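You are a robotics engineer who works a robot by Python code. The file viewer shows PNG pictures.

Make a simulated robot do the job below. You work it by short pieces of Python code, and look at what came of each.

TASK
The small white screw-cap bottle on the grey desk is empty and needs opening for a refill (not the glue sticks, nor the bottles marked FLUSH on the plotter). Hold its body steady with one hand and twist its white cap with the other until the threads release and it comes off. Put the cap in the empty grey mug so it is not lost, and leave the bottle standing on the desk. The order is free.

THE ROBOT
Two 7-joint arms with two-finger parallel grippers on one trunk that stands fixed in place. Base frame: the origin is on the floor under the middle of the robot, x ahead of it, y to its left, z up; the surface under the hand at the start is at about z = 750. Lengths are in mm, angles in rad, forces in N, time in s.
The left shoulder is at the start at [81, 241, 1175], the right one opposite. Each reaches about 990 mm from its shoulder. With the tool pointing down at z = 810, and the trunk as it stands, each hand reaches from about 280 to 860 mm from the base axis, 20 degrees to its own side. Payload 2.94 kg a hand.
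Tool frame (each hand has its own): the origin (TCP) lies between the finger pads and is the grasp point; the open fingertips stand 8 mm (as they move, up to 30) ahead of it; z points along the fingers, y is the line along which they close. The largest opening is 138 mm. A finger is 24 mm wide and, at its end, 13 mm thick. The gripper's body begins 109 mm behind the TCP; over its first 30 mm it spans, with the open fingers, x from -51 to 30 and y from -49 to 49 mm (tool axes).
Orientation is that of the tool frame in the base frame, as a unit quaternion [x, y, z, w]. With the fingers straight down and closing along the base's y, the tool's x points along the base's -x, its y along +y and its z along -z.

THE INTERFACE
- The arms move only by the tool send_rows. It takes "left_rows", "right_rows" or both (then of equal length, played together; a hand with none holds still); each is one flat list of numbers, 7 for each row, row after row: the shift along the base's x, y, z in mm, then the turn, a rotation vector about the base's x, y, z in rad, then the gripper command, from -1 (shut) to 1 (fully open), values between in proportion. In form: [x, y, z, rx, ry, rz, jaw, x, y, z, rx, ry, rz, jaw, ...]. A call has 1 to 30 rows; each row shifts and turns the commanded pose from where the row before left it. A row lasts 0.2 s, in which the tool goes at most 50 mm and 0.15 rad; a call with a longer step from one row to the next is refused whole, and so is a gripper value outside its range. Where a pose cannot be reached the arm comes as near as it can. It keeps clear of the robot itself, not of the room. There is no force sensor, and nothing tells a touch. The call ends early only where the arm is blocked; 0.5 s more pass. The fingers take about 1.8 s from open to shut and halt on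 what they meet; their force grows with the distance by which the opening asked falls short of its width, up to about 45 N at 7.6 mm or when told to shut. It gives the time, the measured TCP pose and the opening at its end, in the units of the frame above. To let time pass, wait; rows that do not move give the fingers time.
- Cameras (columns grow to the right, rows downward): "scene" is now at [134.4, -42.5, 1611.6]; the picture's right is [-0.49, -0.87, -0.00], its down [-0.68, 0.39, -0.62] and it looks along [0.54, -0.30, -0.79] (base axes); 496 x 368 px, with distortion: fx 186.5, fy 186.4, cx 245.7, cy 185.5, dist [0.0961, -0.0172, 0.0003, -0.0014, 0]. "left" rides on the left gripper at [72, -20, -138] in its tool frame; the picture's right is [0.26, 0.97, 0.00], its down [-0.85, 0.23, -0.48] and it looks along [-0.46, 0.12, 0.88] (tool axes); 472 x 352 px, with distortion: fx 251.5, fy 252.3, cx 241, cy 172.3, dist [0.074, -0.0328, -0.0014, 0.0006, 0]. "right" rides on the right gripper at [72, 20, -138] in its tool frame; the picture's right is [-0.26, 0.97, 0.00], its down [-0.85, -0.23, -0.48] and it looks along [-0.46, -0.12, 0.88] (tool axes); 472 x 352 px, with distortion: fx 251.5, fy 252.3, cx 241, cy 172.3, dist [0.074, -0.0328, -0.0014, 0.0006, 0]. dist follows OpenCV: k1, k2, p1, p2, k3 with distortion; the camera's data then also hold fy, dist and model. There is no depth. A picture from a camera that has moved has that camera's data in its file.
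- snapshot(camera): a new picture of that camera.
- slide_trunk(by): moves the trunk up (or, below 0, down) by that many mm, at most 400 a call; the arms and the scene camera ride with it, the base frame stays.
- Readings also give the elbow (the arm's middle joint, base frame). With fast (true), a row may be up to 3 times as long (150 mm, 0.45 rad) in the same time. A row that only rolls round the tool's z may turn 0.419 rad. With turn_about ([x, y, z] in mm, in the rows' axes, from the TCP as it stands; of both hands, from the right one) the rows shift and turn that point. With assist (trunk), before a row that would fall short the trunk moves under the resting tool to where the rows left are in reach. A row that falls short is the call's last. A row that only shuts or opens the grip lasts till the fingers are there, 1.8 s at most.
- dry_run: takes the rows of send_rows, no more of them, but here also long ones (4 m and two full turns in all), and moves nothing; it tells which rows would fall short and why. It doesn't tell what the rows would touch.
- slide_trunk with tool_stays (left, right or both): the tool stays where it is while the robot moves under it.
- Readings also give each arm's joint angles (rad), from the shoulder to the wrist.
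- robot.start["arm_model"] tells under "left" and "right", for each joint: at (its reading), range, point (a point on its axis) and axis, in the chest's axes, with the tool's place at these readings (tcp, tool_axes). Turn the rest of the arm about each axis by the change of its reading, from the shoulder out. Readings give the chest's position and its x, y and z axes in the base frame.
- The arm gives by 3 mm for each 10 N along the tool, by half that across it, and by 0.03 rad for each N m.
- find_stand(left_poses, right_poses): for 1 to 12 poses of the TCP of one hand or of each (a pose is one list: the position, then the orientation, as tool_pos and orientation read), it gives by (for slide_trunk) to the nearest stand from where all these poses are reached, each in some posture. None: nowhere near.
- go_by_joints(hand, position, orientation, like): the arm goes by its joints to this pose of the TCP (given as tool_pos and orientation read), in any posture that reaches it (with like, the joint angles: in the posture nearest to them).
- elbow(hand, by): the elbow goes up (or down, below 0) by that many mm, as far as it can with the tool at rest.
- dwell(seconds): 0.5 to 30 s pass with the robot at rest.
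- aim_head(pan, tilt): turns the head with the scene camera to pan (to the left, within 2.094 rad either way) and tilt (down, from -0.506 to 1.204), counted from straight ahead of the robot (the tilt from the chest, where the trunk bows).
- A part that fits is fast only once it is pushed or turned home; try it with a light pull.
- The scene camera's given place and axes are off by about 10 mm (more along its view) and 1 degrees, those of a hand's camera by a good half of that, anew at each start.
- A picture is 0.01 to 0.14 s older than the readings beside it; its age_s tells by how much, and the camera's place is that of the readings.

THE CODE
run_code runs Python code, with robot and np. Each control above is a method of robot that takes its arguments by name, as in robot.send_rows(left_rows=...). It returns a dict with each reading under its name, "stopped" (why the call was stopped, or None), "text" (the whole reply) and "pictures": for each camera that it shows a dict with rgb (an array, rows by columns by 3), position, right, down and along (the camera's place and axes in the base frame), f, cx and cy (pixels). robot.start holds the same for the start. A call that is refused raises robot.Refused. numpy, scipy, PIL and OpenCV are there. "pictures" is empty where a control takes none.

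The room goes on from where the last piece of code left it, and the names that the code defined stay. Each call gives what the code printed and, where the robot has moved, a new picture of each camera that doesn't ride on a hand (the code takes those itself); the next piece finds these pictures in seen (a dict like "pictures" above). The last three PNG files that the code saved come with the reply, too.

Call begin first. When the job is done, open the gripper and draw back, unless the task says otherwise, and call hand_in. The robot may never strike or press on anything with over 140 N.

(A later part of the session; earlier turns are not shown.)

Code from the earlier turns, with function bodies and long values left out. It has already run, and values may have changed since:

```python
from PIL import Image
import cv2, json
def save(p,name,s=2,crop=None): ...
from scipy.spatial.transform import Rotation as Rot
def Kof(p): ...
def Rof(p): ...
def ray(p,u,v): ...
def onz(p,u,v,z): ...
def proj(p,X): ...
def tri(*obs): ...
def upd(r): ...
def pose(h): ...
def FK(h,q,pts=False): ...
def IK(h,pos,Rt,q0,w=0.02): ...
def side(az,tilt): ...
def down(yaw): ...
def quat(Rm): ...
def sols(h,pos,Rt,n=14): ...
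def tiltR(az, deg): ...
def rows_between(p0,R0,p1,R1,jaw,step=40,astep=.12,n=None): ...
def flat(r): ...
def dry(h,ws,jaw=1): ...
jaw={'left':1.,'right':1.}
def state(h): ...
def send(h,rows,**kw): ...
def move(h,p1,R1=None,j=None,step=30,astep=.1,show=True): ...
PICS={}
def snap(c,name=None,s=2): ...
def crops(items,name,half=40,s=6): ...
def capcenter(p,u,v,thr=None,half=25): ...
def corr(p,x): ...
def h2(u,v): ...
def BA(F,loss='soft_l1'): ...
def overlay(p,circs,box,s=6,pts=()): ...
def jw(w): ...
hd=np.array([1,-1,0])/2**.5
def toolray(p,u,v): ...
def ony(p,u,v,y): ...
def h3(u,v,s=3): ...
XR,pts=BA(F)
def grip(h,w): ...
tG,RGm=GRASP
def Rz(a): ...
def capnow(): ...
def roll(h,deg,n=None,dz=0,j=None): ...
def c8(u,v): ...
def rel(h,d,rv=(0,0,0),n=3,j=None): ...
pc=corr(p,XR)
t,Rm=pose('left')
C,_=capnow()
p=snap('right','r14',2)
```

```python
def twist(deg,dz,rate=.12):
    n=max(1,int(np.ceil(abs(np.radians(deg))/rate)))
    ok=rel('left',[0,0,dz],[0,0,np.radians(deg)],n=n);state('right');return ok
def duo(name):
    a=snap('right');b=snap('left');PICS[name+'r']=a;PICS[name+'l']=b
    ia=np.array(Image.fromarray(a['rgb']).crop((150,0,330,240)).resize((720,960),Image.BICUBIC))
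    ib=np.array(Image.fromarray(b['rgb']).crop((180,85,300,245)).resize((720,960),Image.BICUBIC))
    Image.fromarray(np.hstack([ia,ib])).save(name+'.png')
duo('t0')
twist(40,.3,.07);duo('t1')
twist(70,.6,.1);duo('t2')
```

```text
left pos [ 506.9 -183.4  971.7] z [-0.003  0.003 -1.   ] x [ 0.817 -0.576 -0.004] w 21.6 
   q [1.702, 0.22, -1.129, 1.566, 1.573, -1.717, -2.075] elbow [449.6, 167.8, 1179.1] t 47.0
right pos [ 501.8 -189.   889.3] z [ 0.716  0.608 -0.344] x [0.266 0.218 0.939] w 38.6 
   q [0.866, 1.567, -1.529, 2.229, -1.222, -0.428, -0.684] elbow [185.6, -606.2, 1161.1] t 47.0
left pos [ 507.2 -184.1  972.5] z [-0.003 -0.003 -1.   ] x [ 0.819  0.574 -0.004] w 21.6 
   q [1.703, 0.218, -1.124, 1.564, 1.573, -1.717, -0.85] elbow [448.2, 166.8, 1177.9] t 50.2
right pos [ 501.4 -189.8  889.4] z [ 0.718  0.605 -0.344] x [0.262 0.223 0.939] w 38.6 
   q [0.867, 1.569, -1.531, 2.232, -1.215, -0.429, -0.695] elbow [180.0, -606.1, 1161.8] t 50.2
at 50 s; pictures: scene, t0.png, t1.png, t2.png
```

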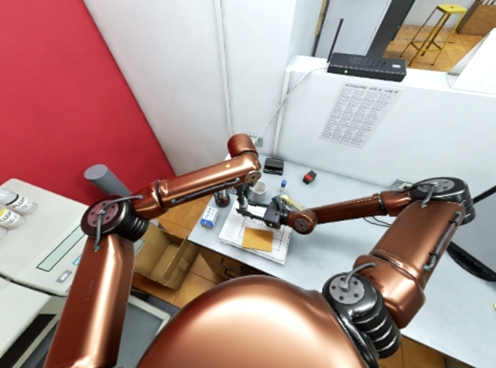

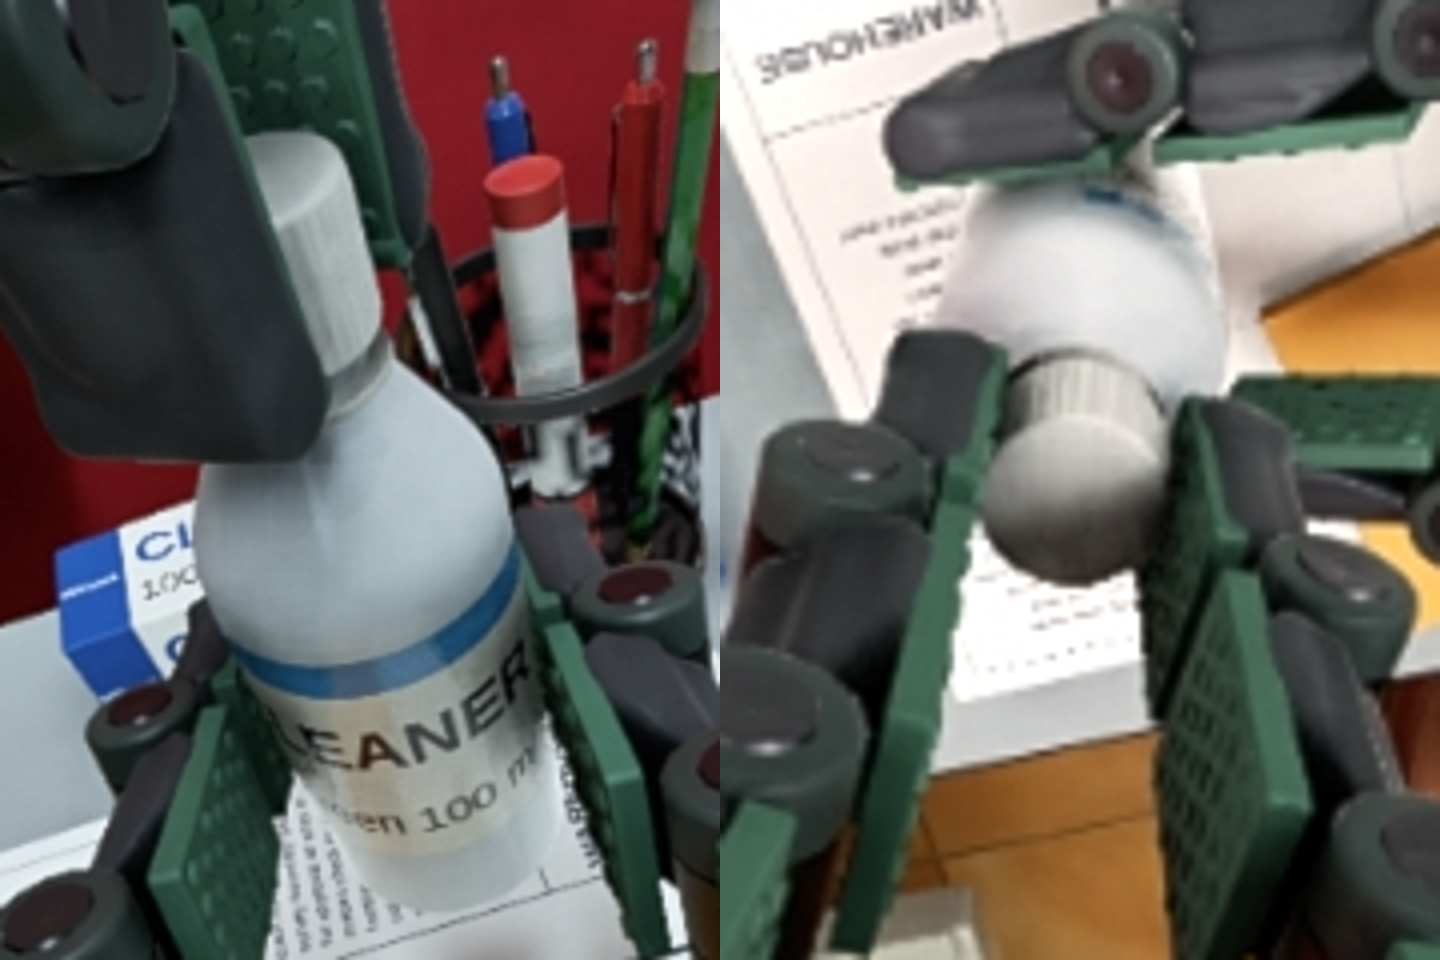

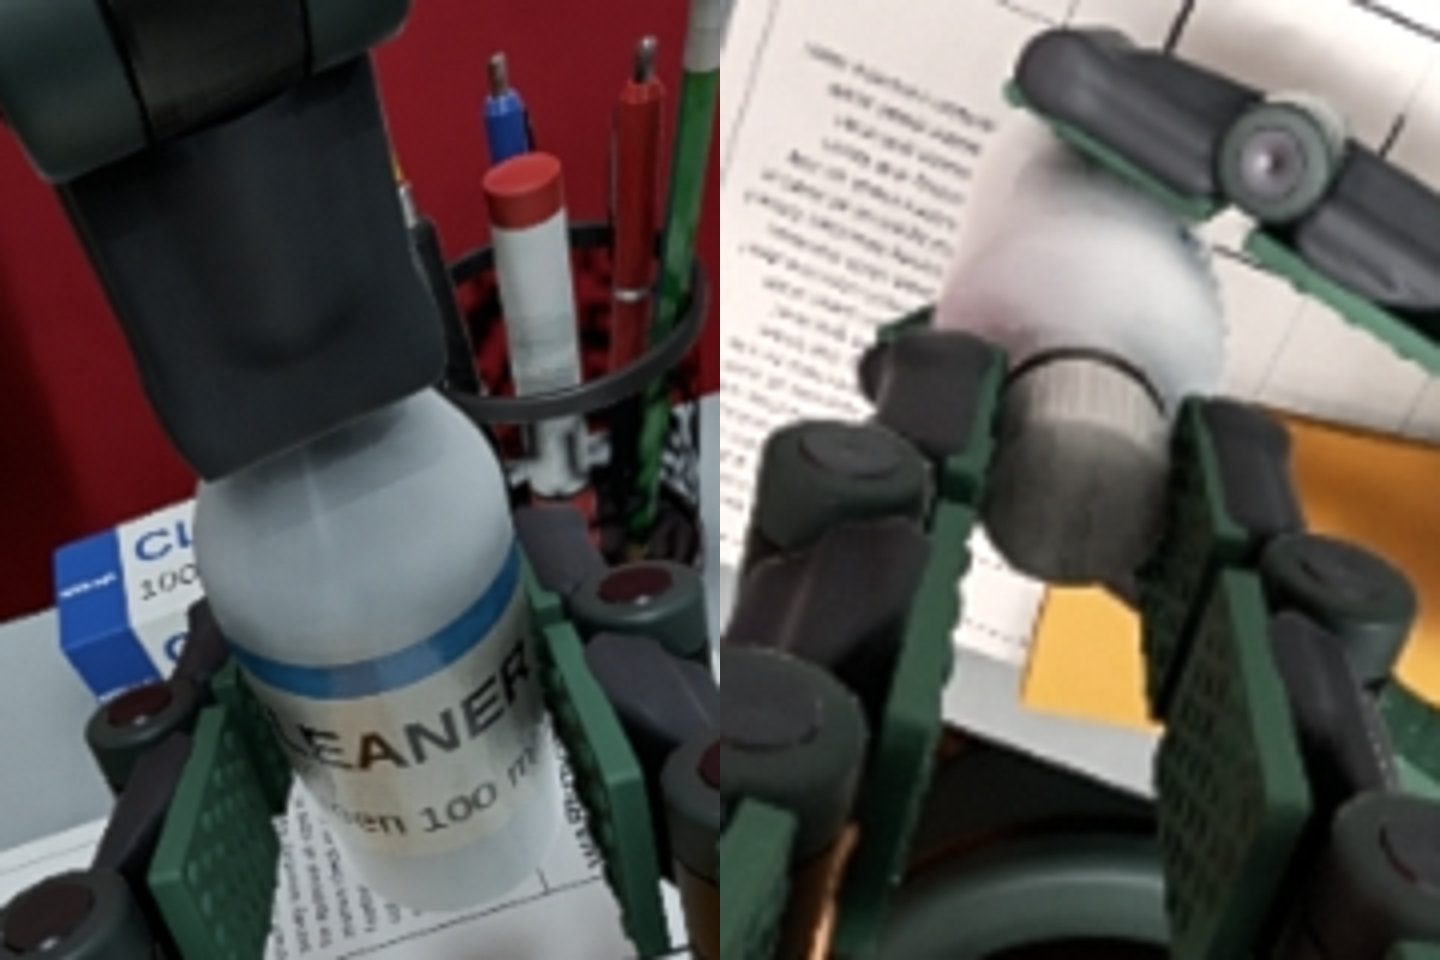

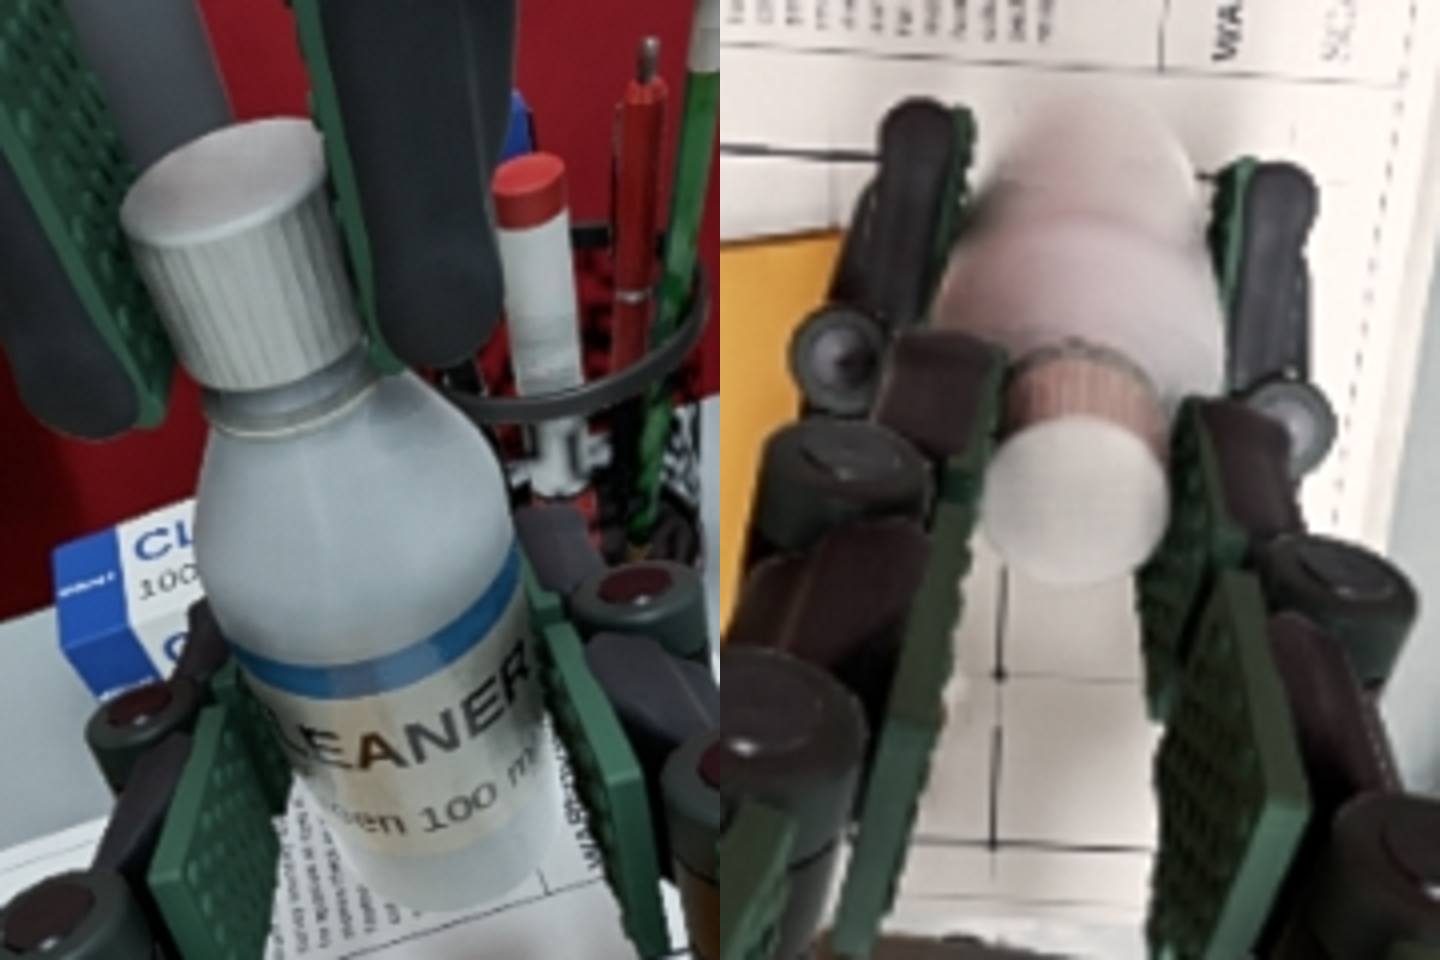

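```python
twist(90,.9);duo('t3')
twist(95,1.0);duo('t4')
```

```text
left pos [ 508.7 -183.1  973.3] z [-0.004 -0.007 -1.   ] x [-0.577  0.817 -0.004] w 21.6 
   q [1.684, 0.216, -1.108, 1.566, 1.559, -1.726, 0.719] elbow [448.0, 169.2, 1175.2] t 53.6
right pos [ 502.1 -188.   888.3] z [ 0.716  0.608 -0.343] x [0.261 0.223 0.939] w 38.6 
   q [0.862, 1.562, -1.531, 2.227, -1.225, -0.433, -0.691] elbow [181.2, -605.3, 1164.4] t 53.6
left pos [ 507.8 -182.9  974.1] z [ 0.003 -0.003 -1.   ] x [-0.765 -0.645 -0.001] w 21.6 
   q [1.689, 0.22, -1.117, 1.571, 1.559, -1.724, 2.381] elbow [447.2, 169.0, 1180.0] t 57.1
right pos [ 502.3 -188.8  889.1] z [ 0.718  0.606 -0.344] x [0.263 0.221 0.939] w 38.6 
   q [0.86, 1.562, -1.531, 2.225, -1.23, -0.435, -0.684] elbow [181.2, -605.3, 1164.4] t 57.1
at 57 s; pictures: scene, t3.png, t4.png
```

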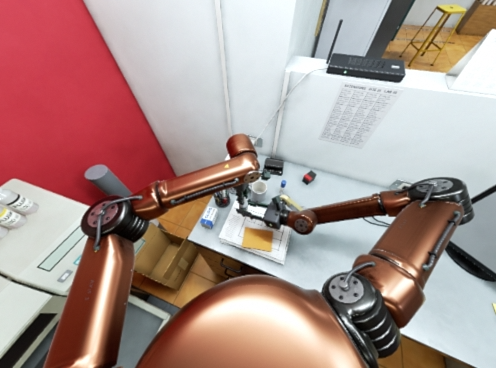

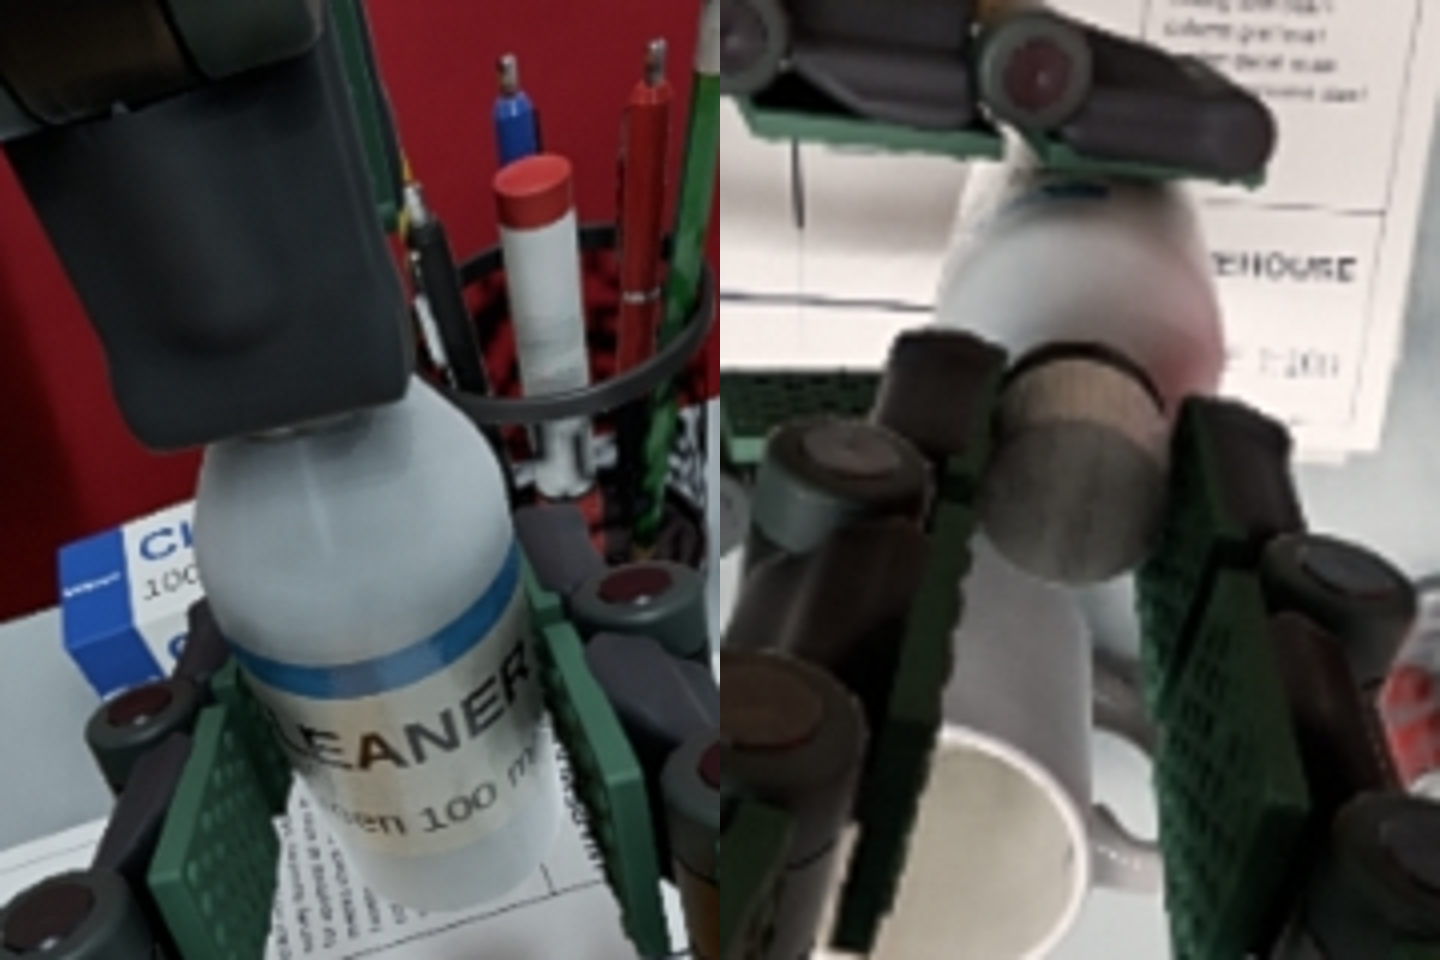

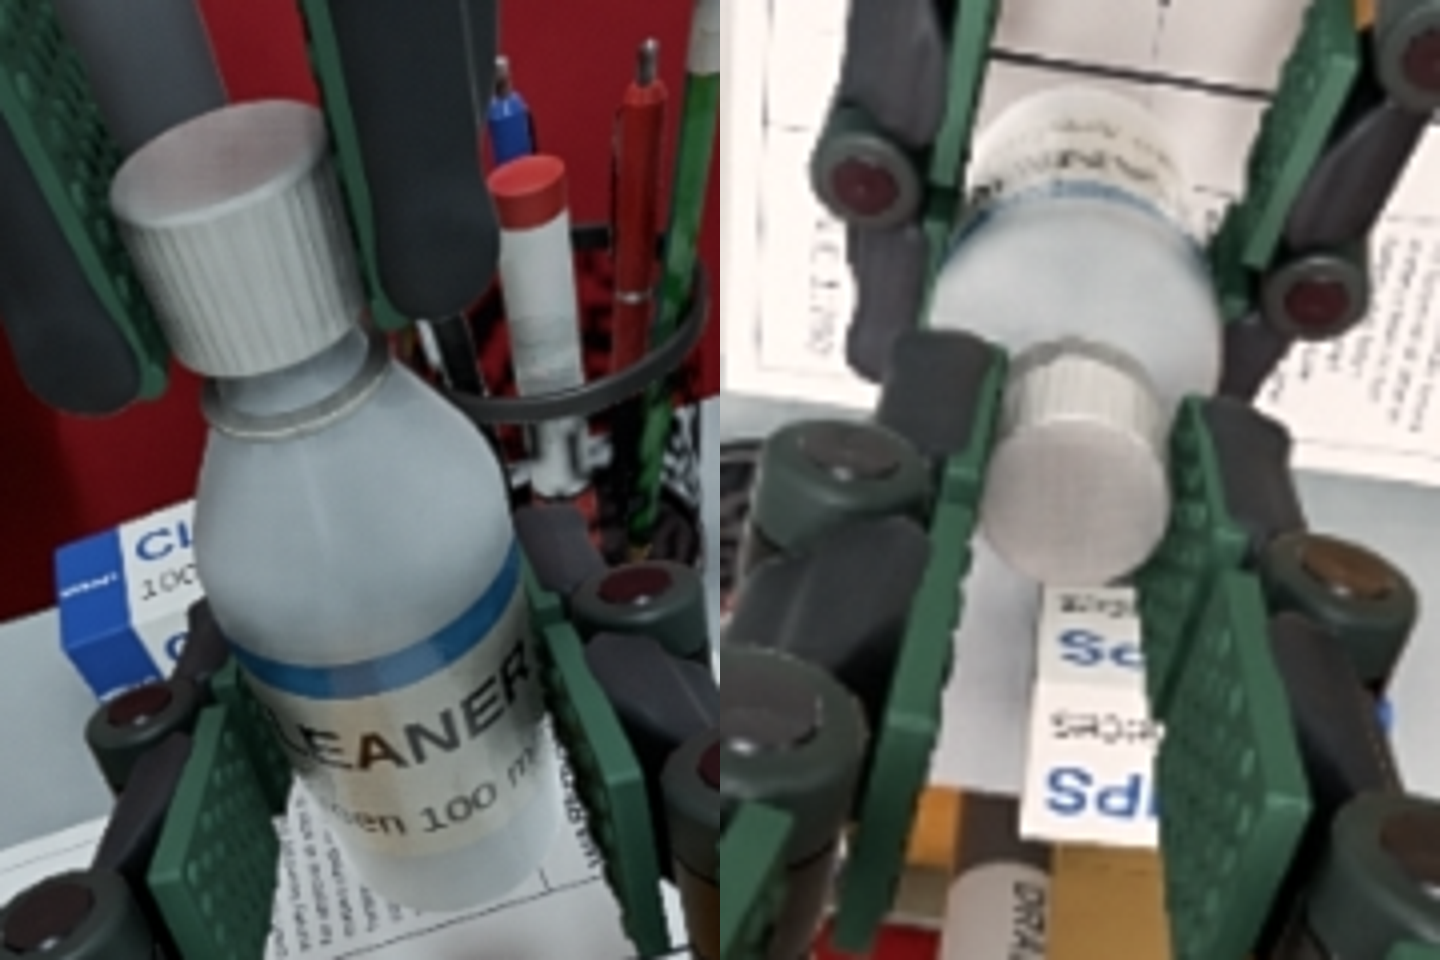

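```python
rel('left',[0,0,3],n=3);state('right');duo('t5')
```

```text
left pos [ 507.3 -183.5  977.1] z [ 0.004 -0.001 -1.   ] x [-0.763 -0.646 -0.003] w 21.6 
   q [1.693, 0.218, -1.115, 1.571, 1.56, -1.728, 2.384] elbow [448.6, 170.5, 1178.9] t 58.0
right pos [ 501.  -189.   889.6] z [ 0.719  0.606 -0.341] x [0.261 0.22  0.94 ] w 38.6 
   q [0.859, 1.564, -1.529, 2.225, -1.234, -0.436, -0.682] elbow [180.3, -603.2, 1165.2] t 58.0
at 58 s; pictures: scene, t5.png
```

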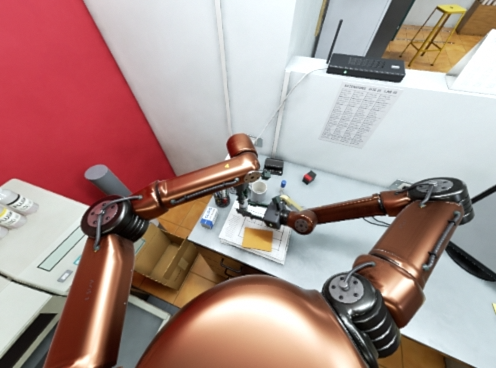

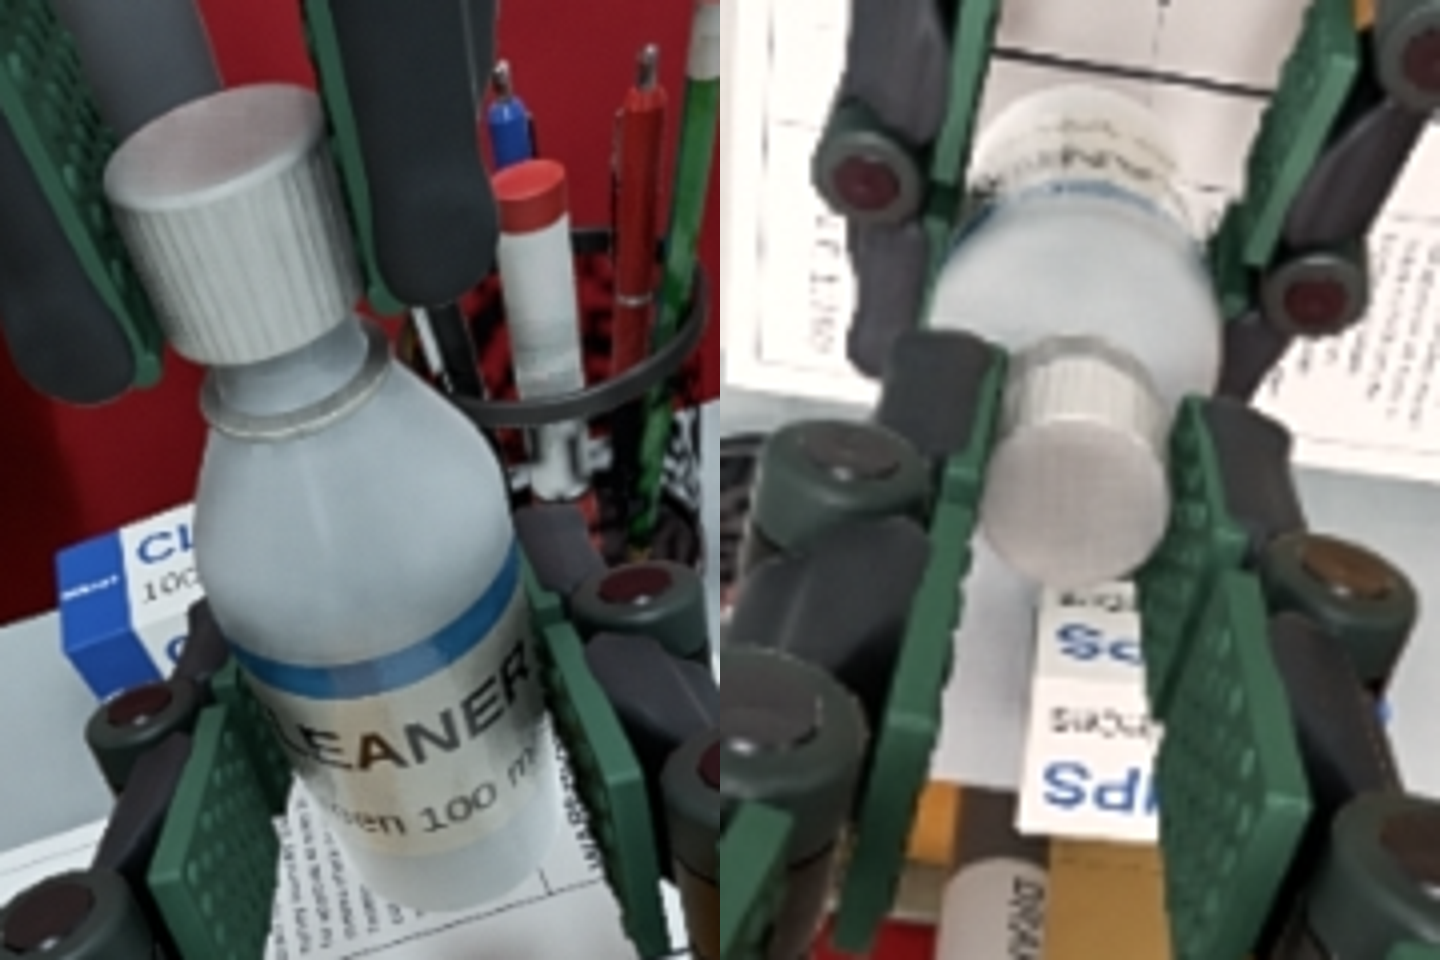

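```python
twist(20,1.0);rel('left',[0,0,3],n=3);state('right');duo('t6')
```

```text
left pos [ 508.3 -183.9  978.2] z [ 0.004  0.    -1.   ] x [-0.498 -0.867 -0.002] w 21.6 
   q [1.693, 0.218, -1.107, 1.571, 1.559, -1.735, 2.735] elbow [448.6, 170.5, 1178.9] t 59.1
right pos [ 501.2 -189.2  889.4] z [ 0.719  0.605 -0.341] x [0.261 0.218 0.94 ] w 38.6 
   q [0.859, 1.564, -1.529, 2.225, -1.234, -0.435, -0.679] elbow [180.3, -603.2, 1165.2] t 59.1
left pos [ 506.7 -183.   981.1] z [ 0.005 -0.001 -1.   ] x [-0.498 -0.867 -0.001] w 21.6 
   q [1.695, 0.218, -1.105, 1.573, 1.56, -1.737, 2.735] elbow [448.7, 170.6, 1184.5] t 60.1
right pos [ 501.1 -189.1  889.5] z [ 0.719  0.605 -0.341] x [0.261 0.218 0.94 ] w 38.6 
   q [0.859, 1.564, -1.527, 2.225, -1.236, -0.435, -0.677] elbow [180.3, -603.2, 1165.2] t 60.1
at 60 s; pictures: scene, t6.png
```

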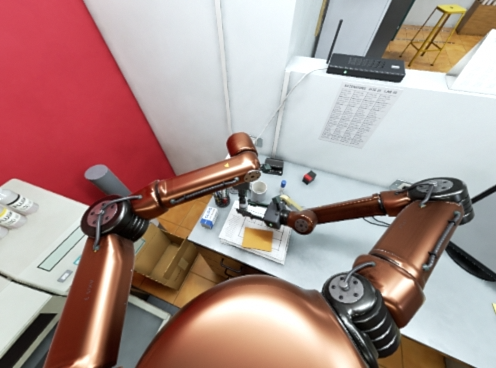

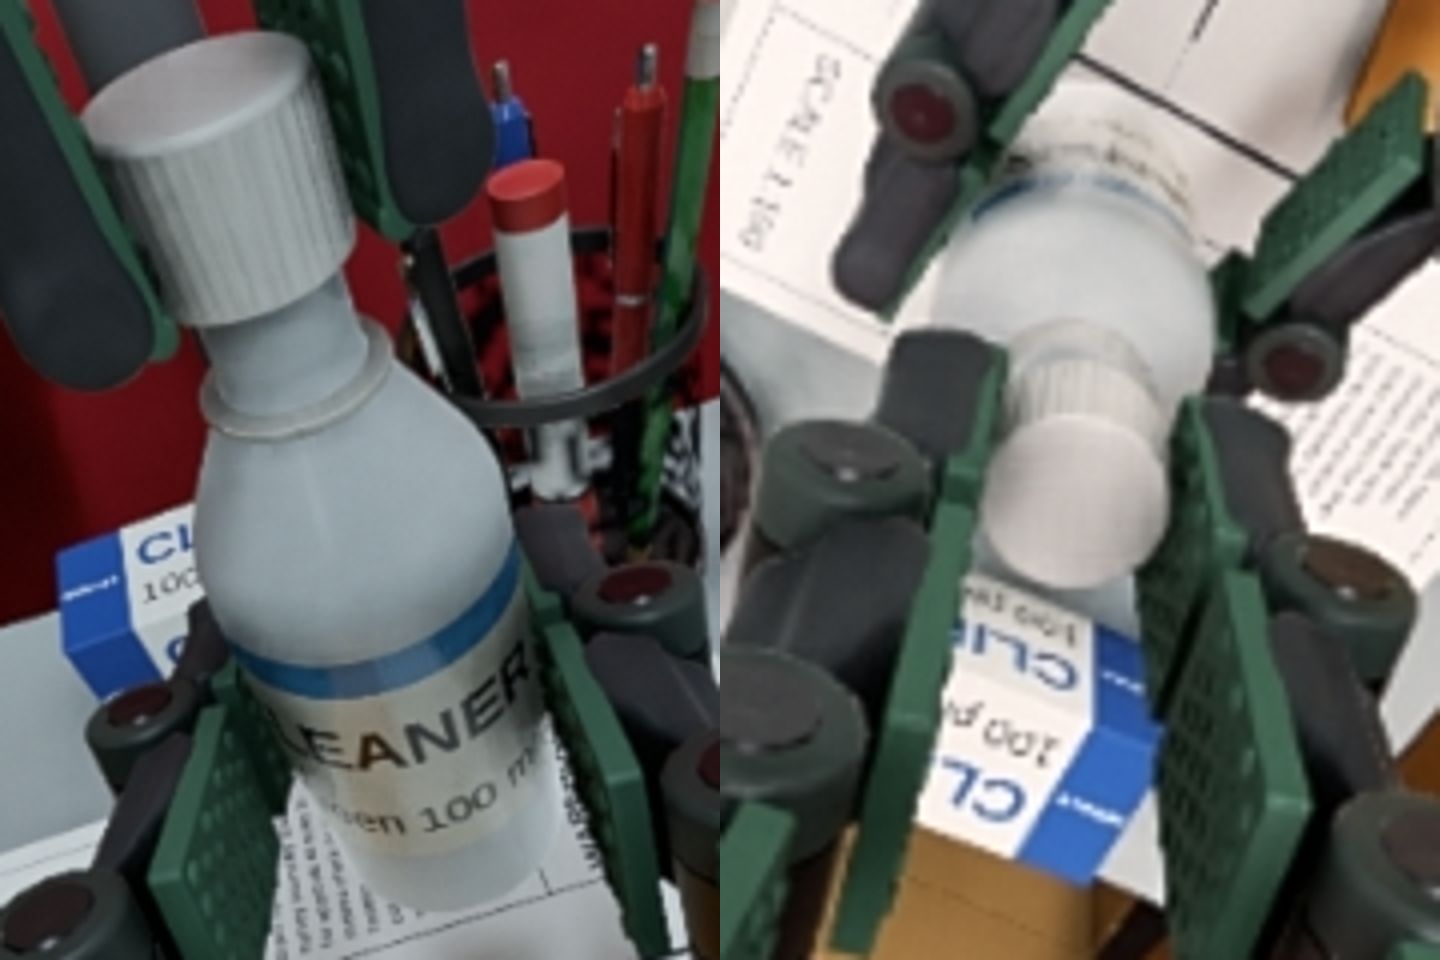

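```python
rel('left',[0,0,14],n=5);duo('t7')
rel('left',[0,0,55],n=4);state('right');snap('right','r15');snap('left','l9');
```

```text
left pos [ 508.2 -184.2  994.8] z [ 0.003 -0.001 -1.   ] x [-0.498 -0.867 -0.001] w 21.6 
   q [1.714, 0.218, -1.086, 1.56, 1.58, -1.754, 2.731] elbow [448.6, 166.7, 1185.3] t 61.4
left pos [ 507.4 -182.1 1050. ] z [ 0.004 -0.002 -1.   ] x [-0.496 -0.868  0.   ] w 21.6 
   q [1.88, 0.278, -1.127, 1.522, 1.751, -1.71, 2.71] elbow [439.7, 167.8, 1255.6] t 62.9
right pos [ 501.2 -189.7  889.8] z [ 0.718  0.606 -0.343] x [0.264 0.218 0.939] w 38.6 
   q [0.864, 1.567, -1.529, 2.231, -1.222, -0.431, -0.686] elbow [183.2, -608.2, 1165.5] t 62.9
at 63 s; pictures: scene, t7.png, r15.png, l9.png
```

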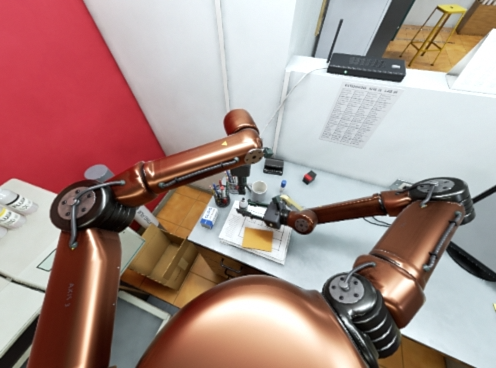

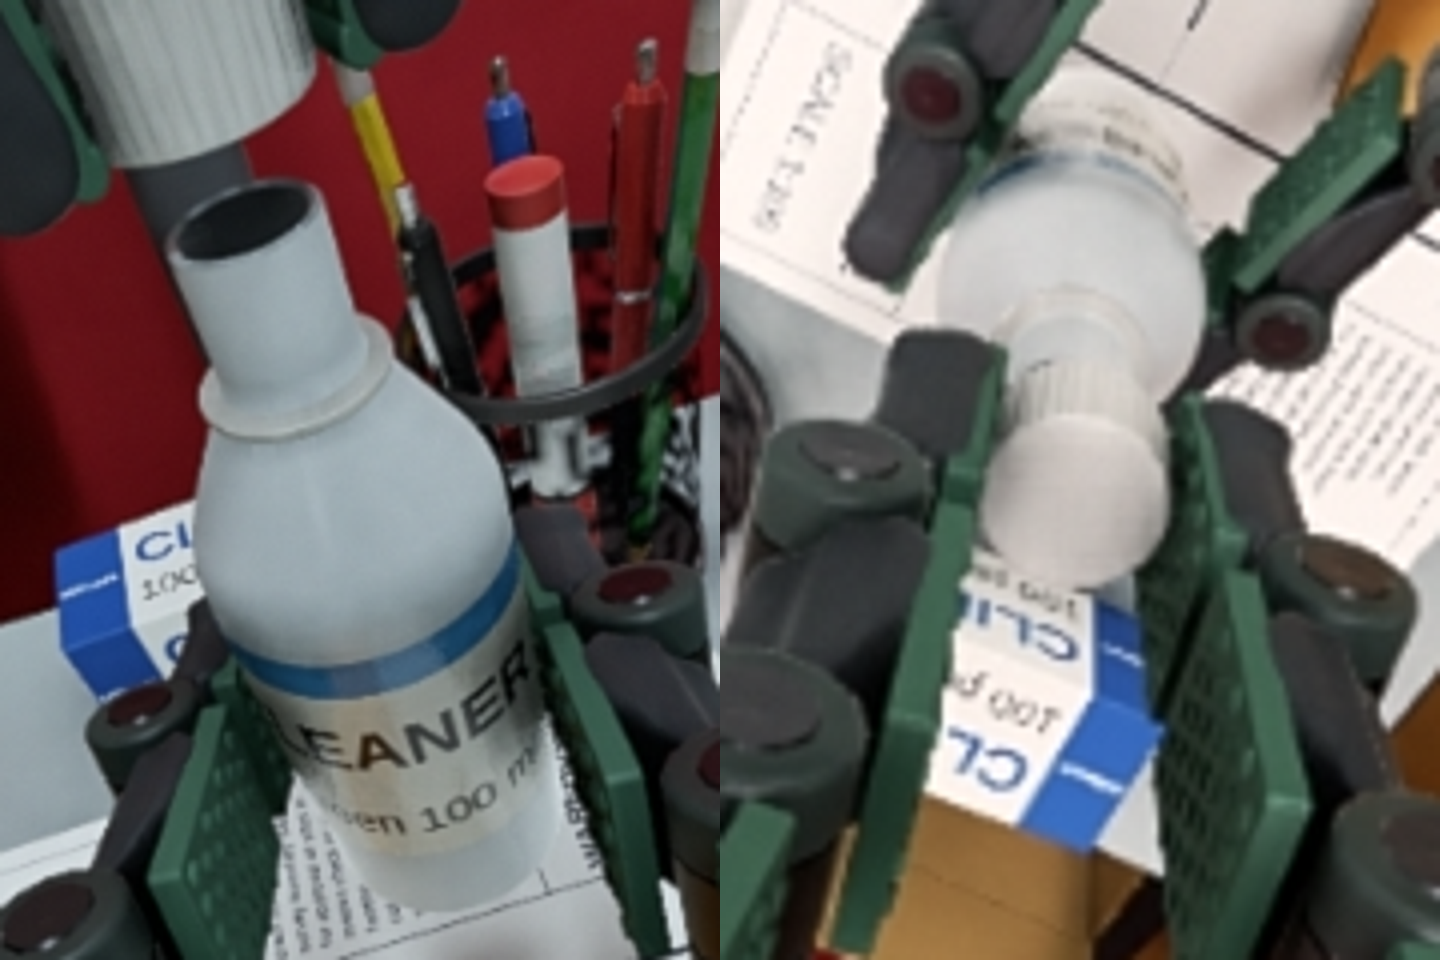

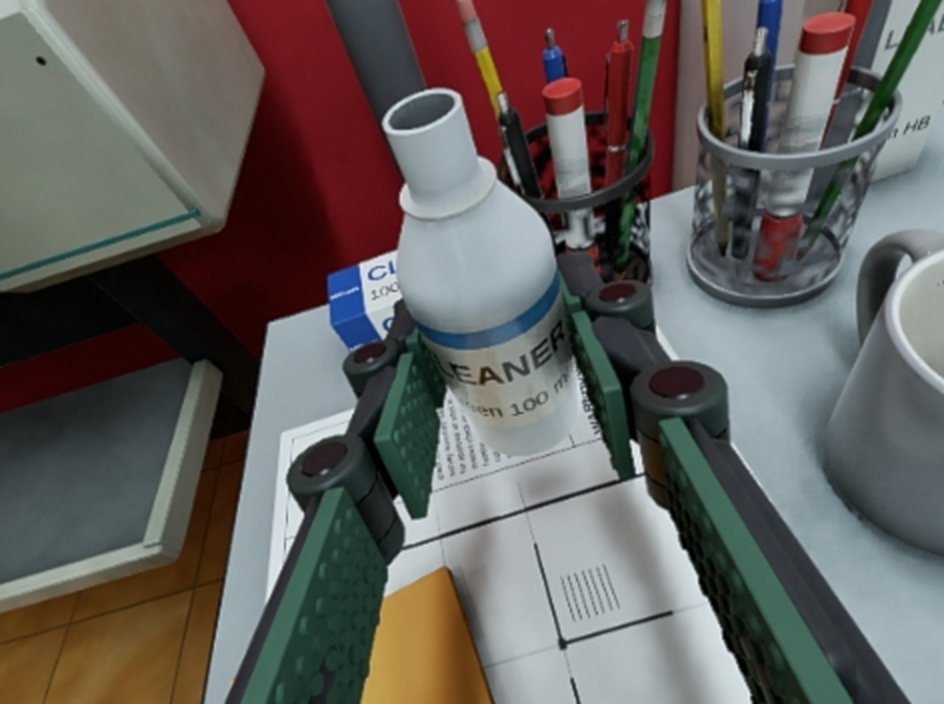

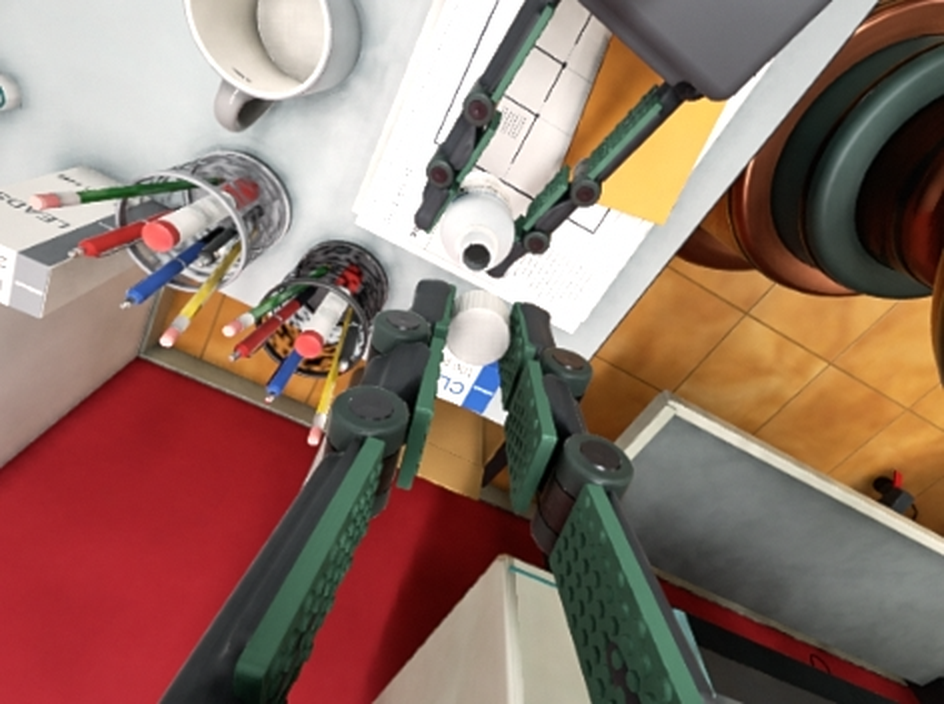

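```python
rel('left',[0,0,25],n=2)
move('right',[490,-290,920],Rz(72)@RGm,step=20,astep=.05);snap('right','r16')
move('right',[480,-400,930],Rz(58)@RGm,step=20,astep=.05);snap('right','r17')
move('right',[450,-707,925],RGm,step=25,astep=.07)
upd(robot.aim_head(pan=-0.7,tilt=0.95));snap('right','r18');
```

```text
left pos [ 508.1 -182.9 1075.2] z [ 0.001 -0.002 -1.   ] x [-0.496 -0.868  0.001] w 21.6 
   q [1.901, 0.279, -1.126, 1.494, 1.775, -1.716, 2.693] elbow [434.4, 162.9, 1273.6] t 63.9
right pos [ 488.7 -289.8  921. ] z [ 0.835  0.43  -0.344] x [0.306 0.157 0.939] w 38.6 
   q [0.744, 1.785, -1.504, 2.276, -1.26, -0.553, -0.545] elbow [118.9, -611.9, 1232.5] t 65.7
right pos [ 480.4 -400.9  928.8] z [ 0.918  0.215 -0.334] x [0.327 0.07  0.942] w 38.6 
   q [0.679, 2.0, -1.517, 2.267, -1.281, -0.67, -0.337] elbow [76.0, -602.1, 1281.2] t 67.4
right pos [ 450.2 -706.6  924.3] z [ 0.667 -0.659 -0.346] x [ 0.244 -0.246  0.938] w 38.6 
   q [0.593, 2.025, -1.536, 2.152, -0.344, -1.065, -0.524] elbow [70.4, -599.5, 1288.0] t 71.0
at 72 s; pictures: scene, r16.png, r17.png, r18.png
```

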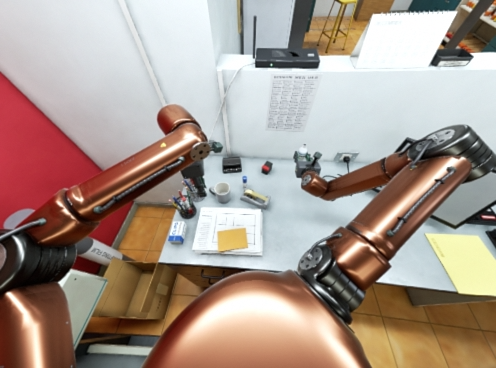

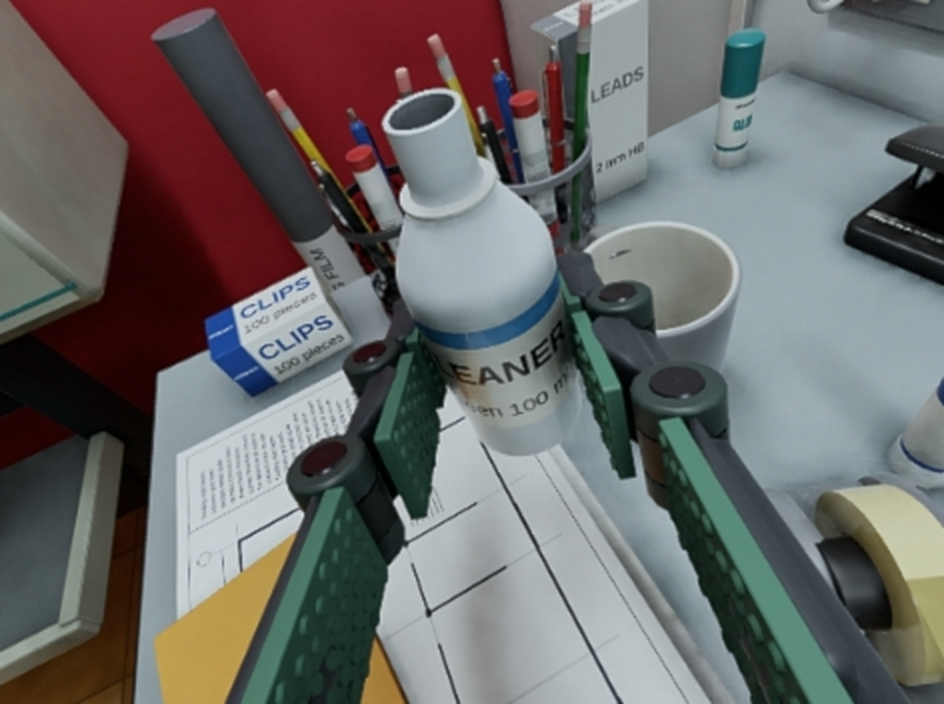

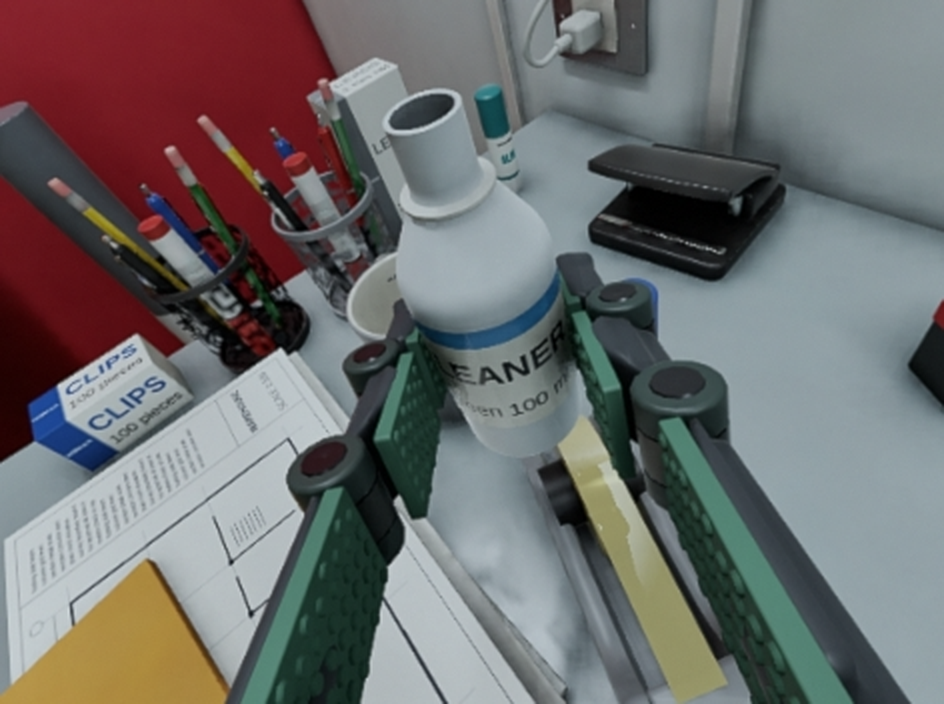

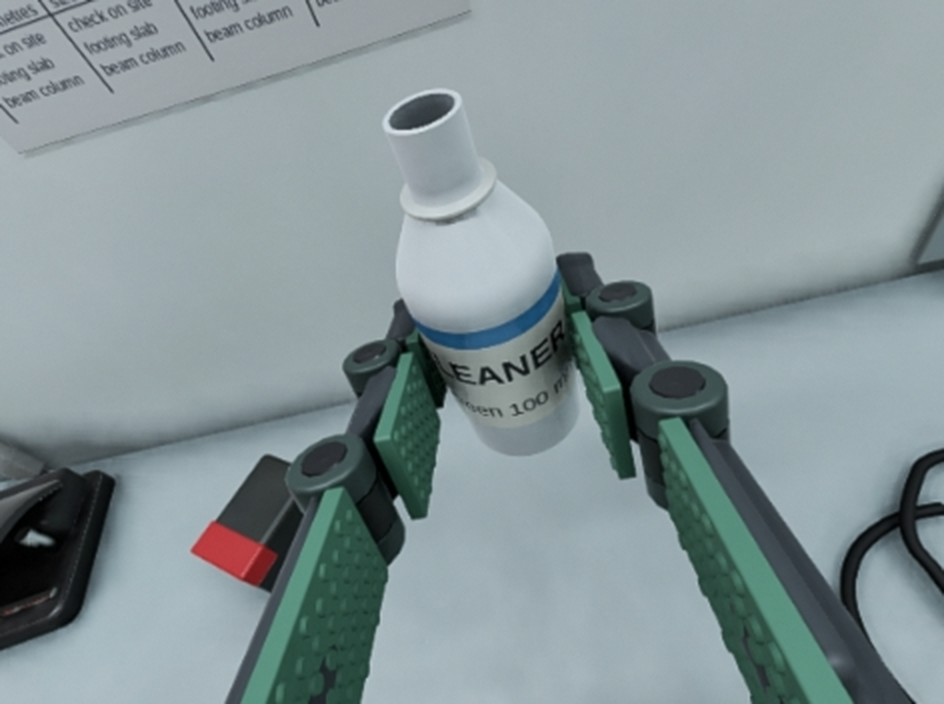

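```python
move('right',tG+[0,0,25],RGm,step=18)
move('right',tG+[0,0,6],RGm,step=6)
t,Rm=pose('right');rel('right',[0,0,tG[2]-.7-t[2]],n=4)
print(tG,np.degrees(Rot.from_matrix(pose('right')[1]@RGm.T).as_rotvec()))
p=snap('right','r19')
Image.fromarray(np.hstack([cv2.resize(PICS[k]['rgb'][:,:380],None,fx=2,fy=2) for k in('r8','r19')])).save('a.png')
```

```text
right pos [ 447.5 -707.3  818.3] z [ 0.667 -0.665 -0.336] x [ 0.235 -0.241  0.942] w 38.6 
   q [0.564, 1.758, -1.646, 1.953, -0.44, -1.187, -0.426] elbow [107.5, -618.5, 1205.4] t 74.1
right pos [ 448.1 -708.6  800.9] z [ 0.665 -0.666 -0.338] x [ 0.236 -0.243  0.941] w 38.6 
   q [0.552, 1.716, -1.646, 1.915, -0.449, -1.194, -0.412] elbow [112.9, -618.7, 1187.1] t 75.4
right pos [ 449.3 -709.   795.1] z [ 0.665 -0.666 -0.338] x [ 0.236 -0.243  0.941] w 38.6 
   q [0.546, 1.7, -1.646, 1.897, -0.45, -1.196, -0.407] elbow [117.1, -620.3, 1184.8] t 76.6
[ 448.2 -707.6  794.1] [-0.026 -0.162 -0.245]
at 77 s; pictures: scene, r19.png, a.png
```

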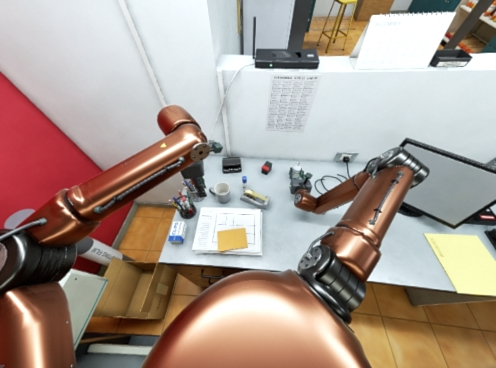

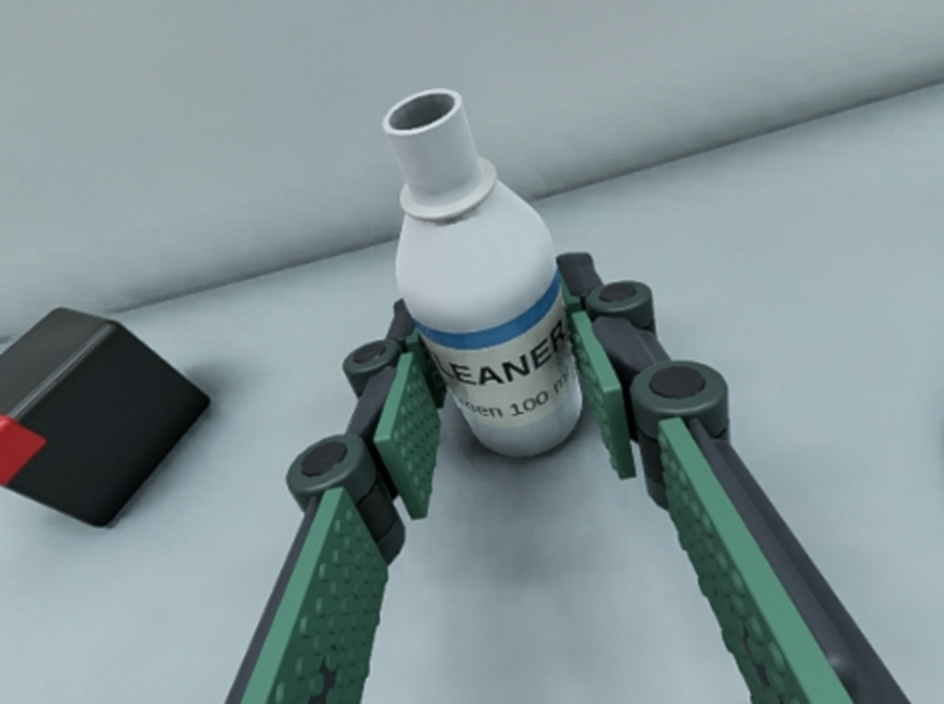

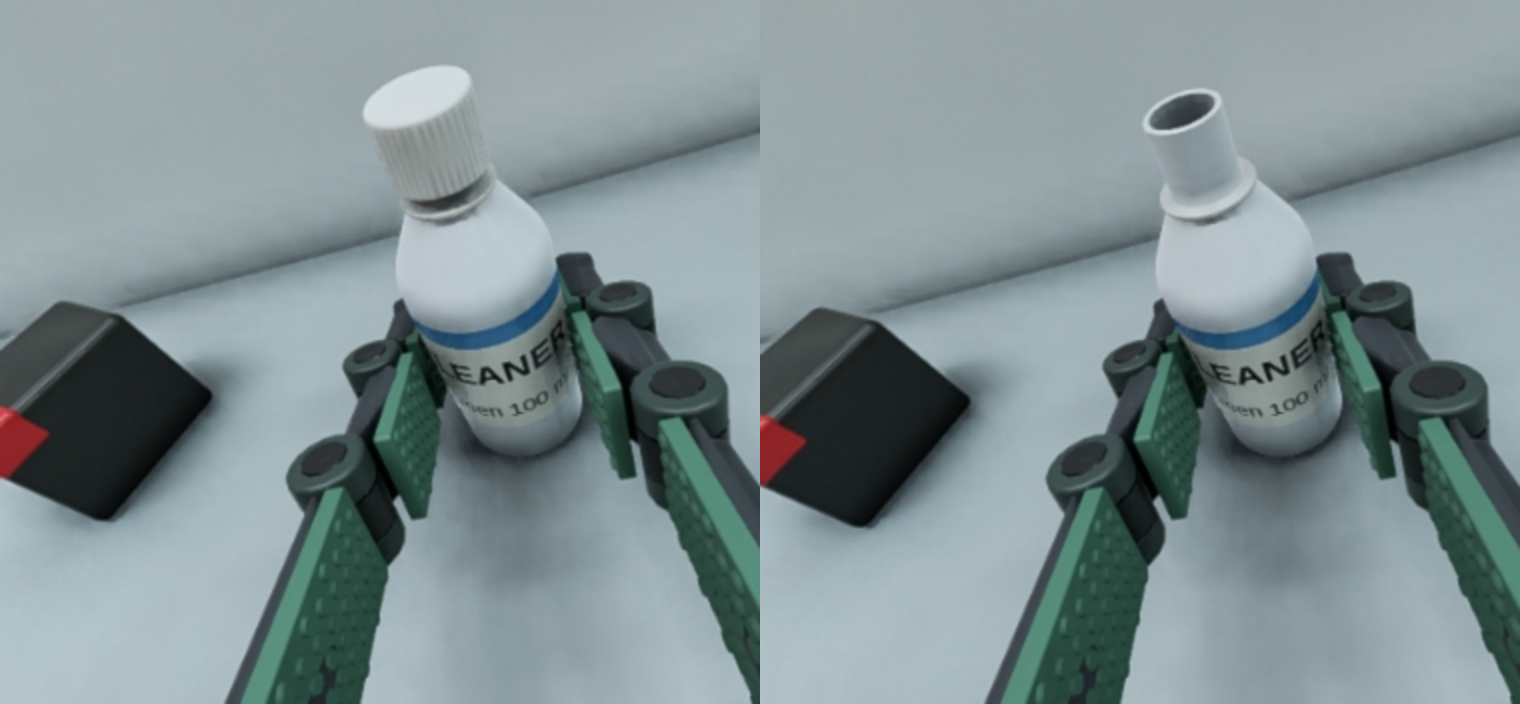

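```python
rel('right',[0,0,-1.2],n=2)
grip('right',37);grip('right',46);grip('right',80);snap('right','r20')
rel('right',-70*hd+[0,0,12],n=6);snap('right','r21');
```

```text
right pos [ 449.2 -708.8  794.7] z [ 0.665 -0.666 -0.338] x [ 0.236 -0.243  0.941] w 38.6 
   q [0.546, 1.698, -1.646, 1.897, -0.45, -1.196, -0.407] elbow [117.1, -620.3, 1184.8] t 77.2
right asked 37 width 38.6
right asked 46 width 45.9
right asked 80 width 80.1
right pos [ 400.1 -658.7  804.2] z [ 0.666 -0.663 -0.342] x [ 0.243 -0.24   0.94 ] w 80.6 
   q [0.478, 1.737, -1.669, 2.093, -0.501, -1.367, -0.419] elbow [108.3, -620.4, 1191.4] t 81.5
at 82 s; pictures: scene, r20.png, r21.png
```

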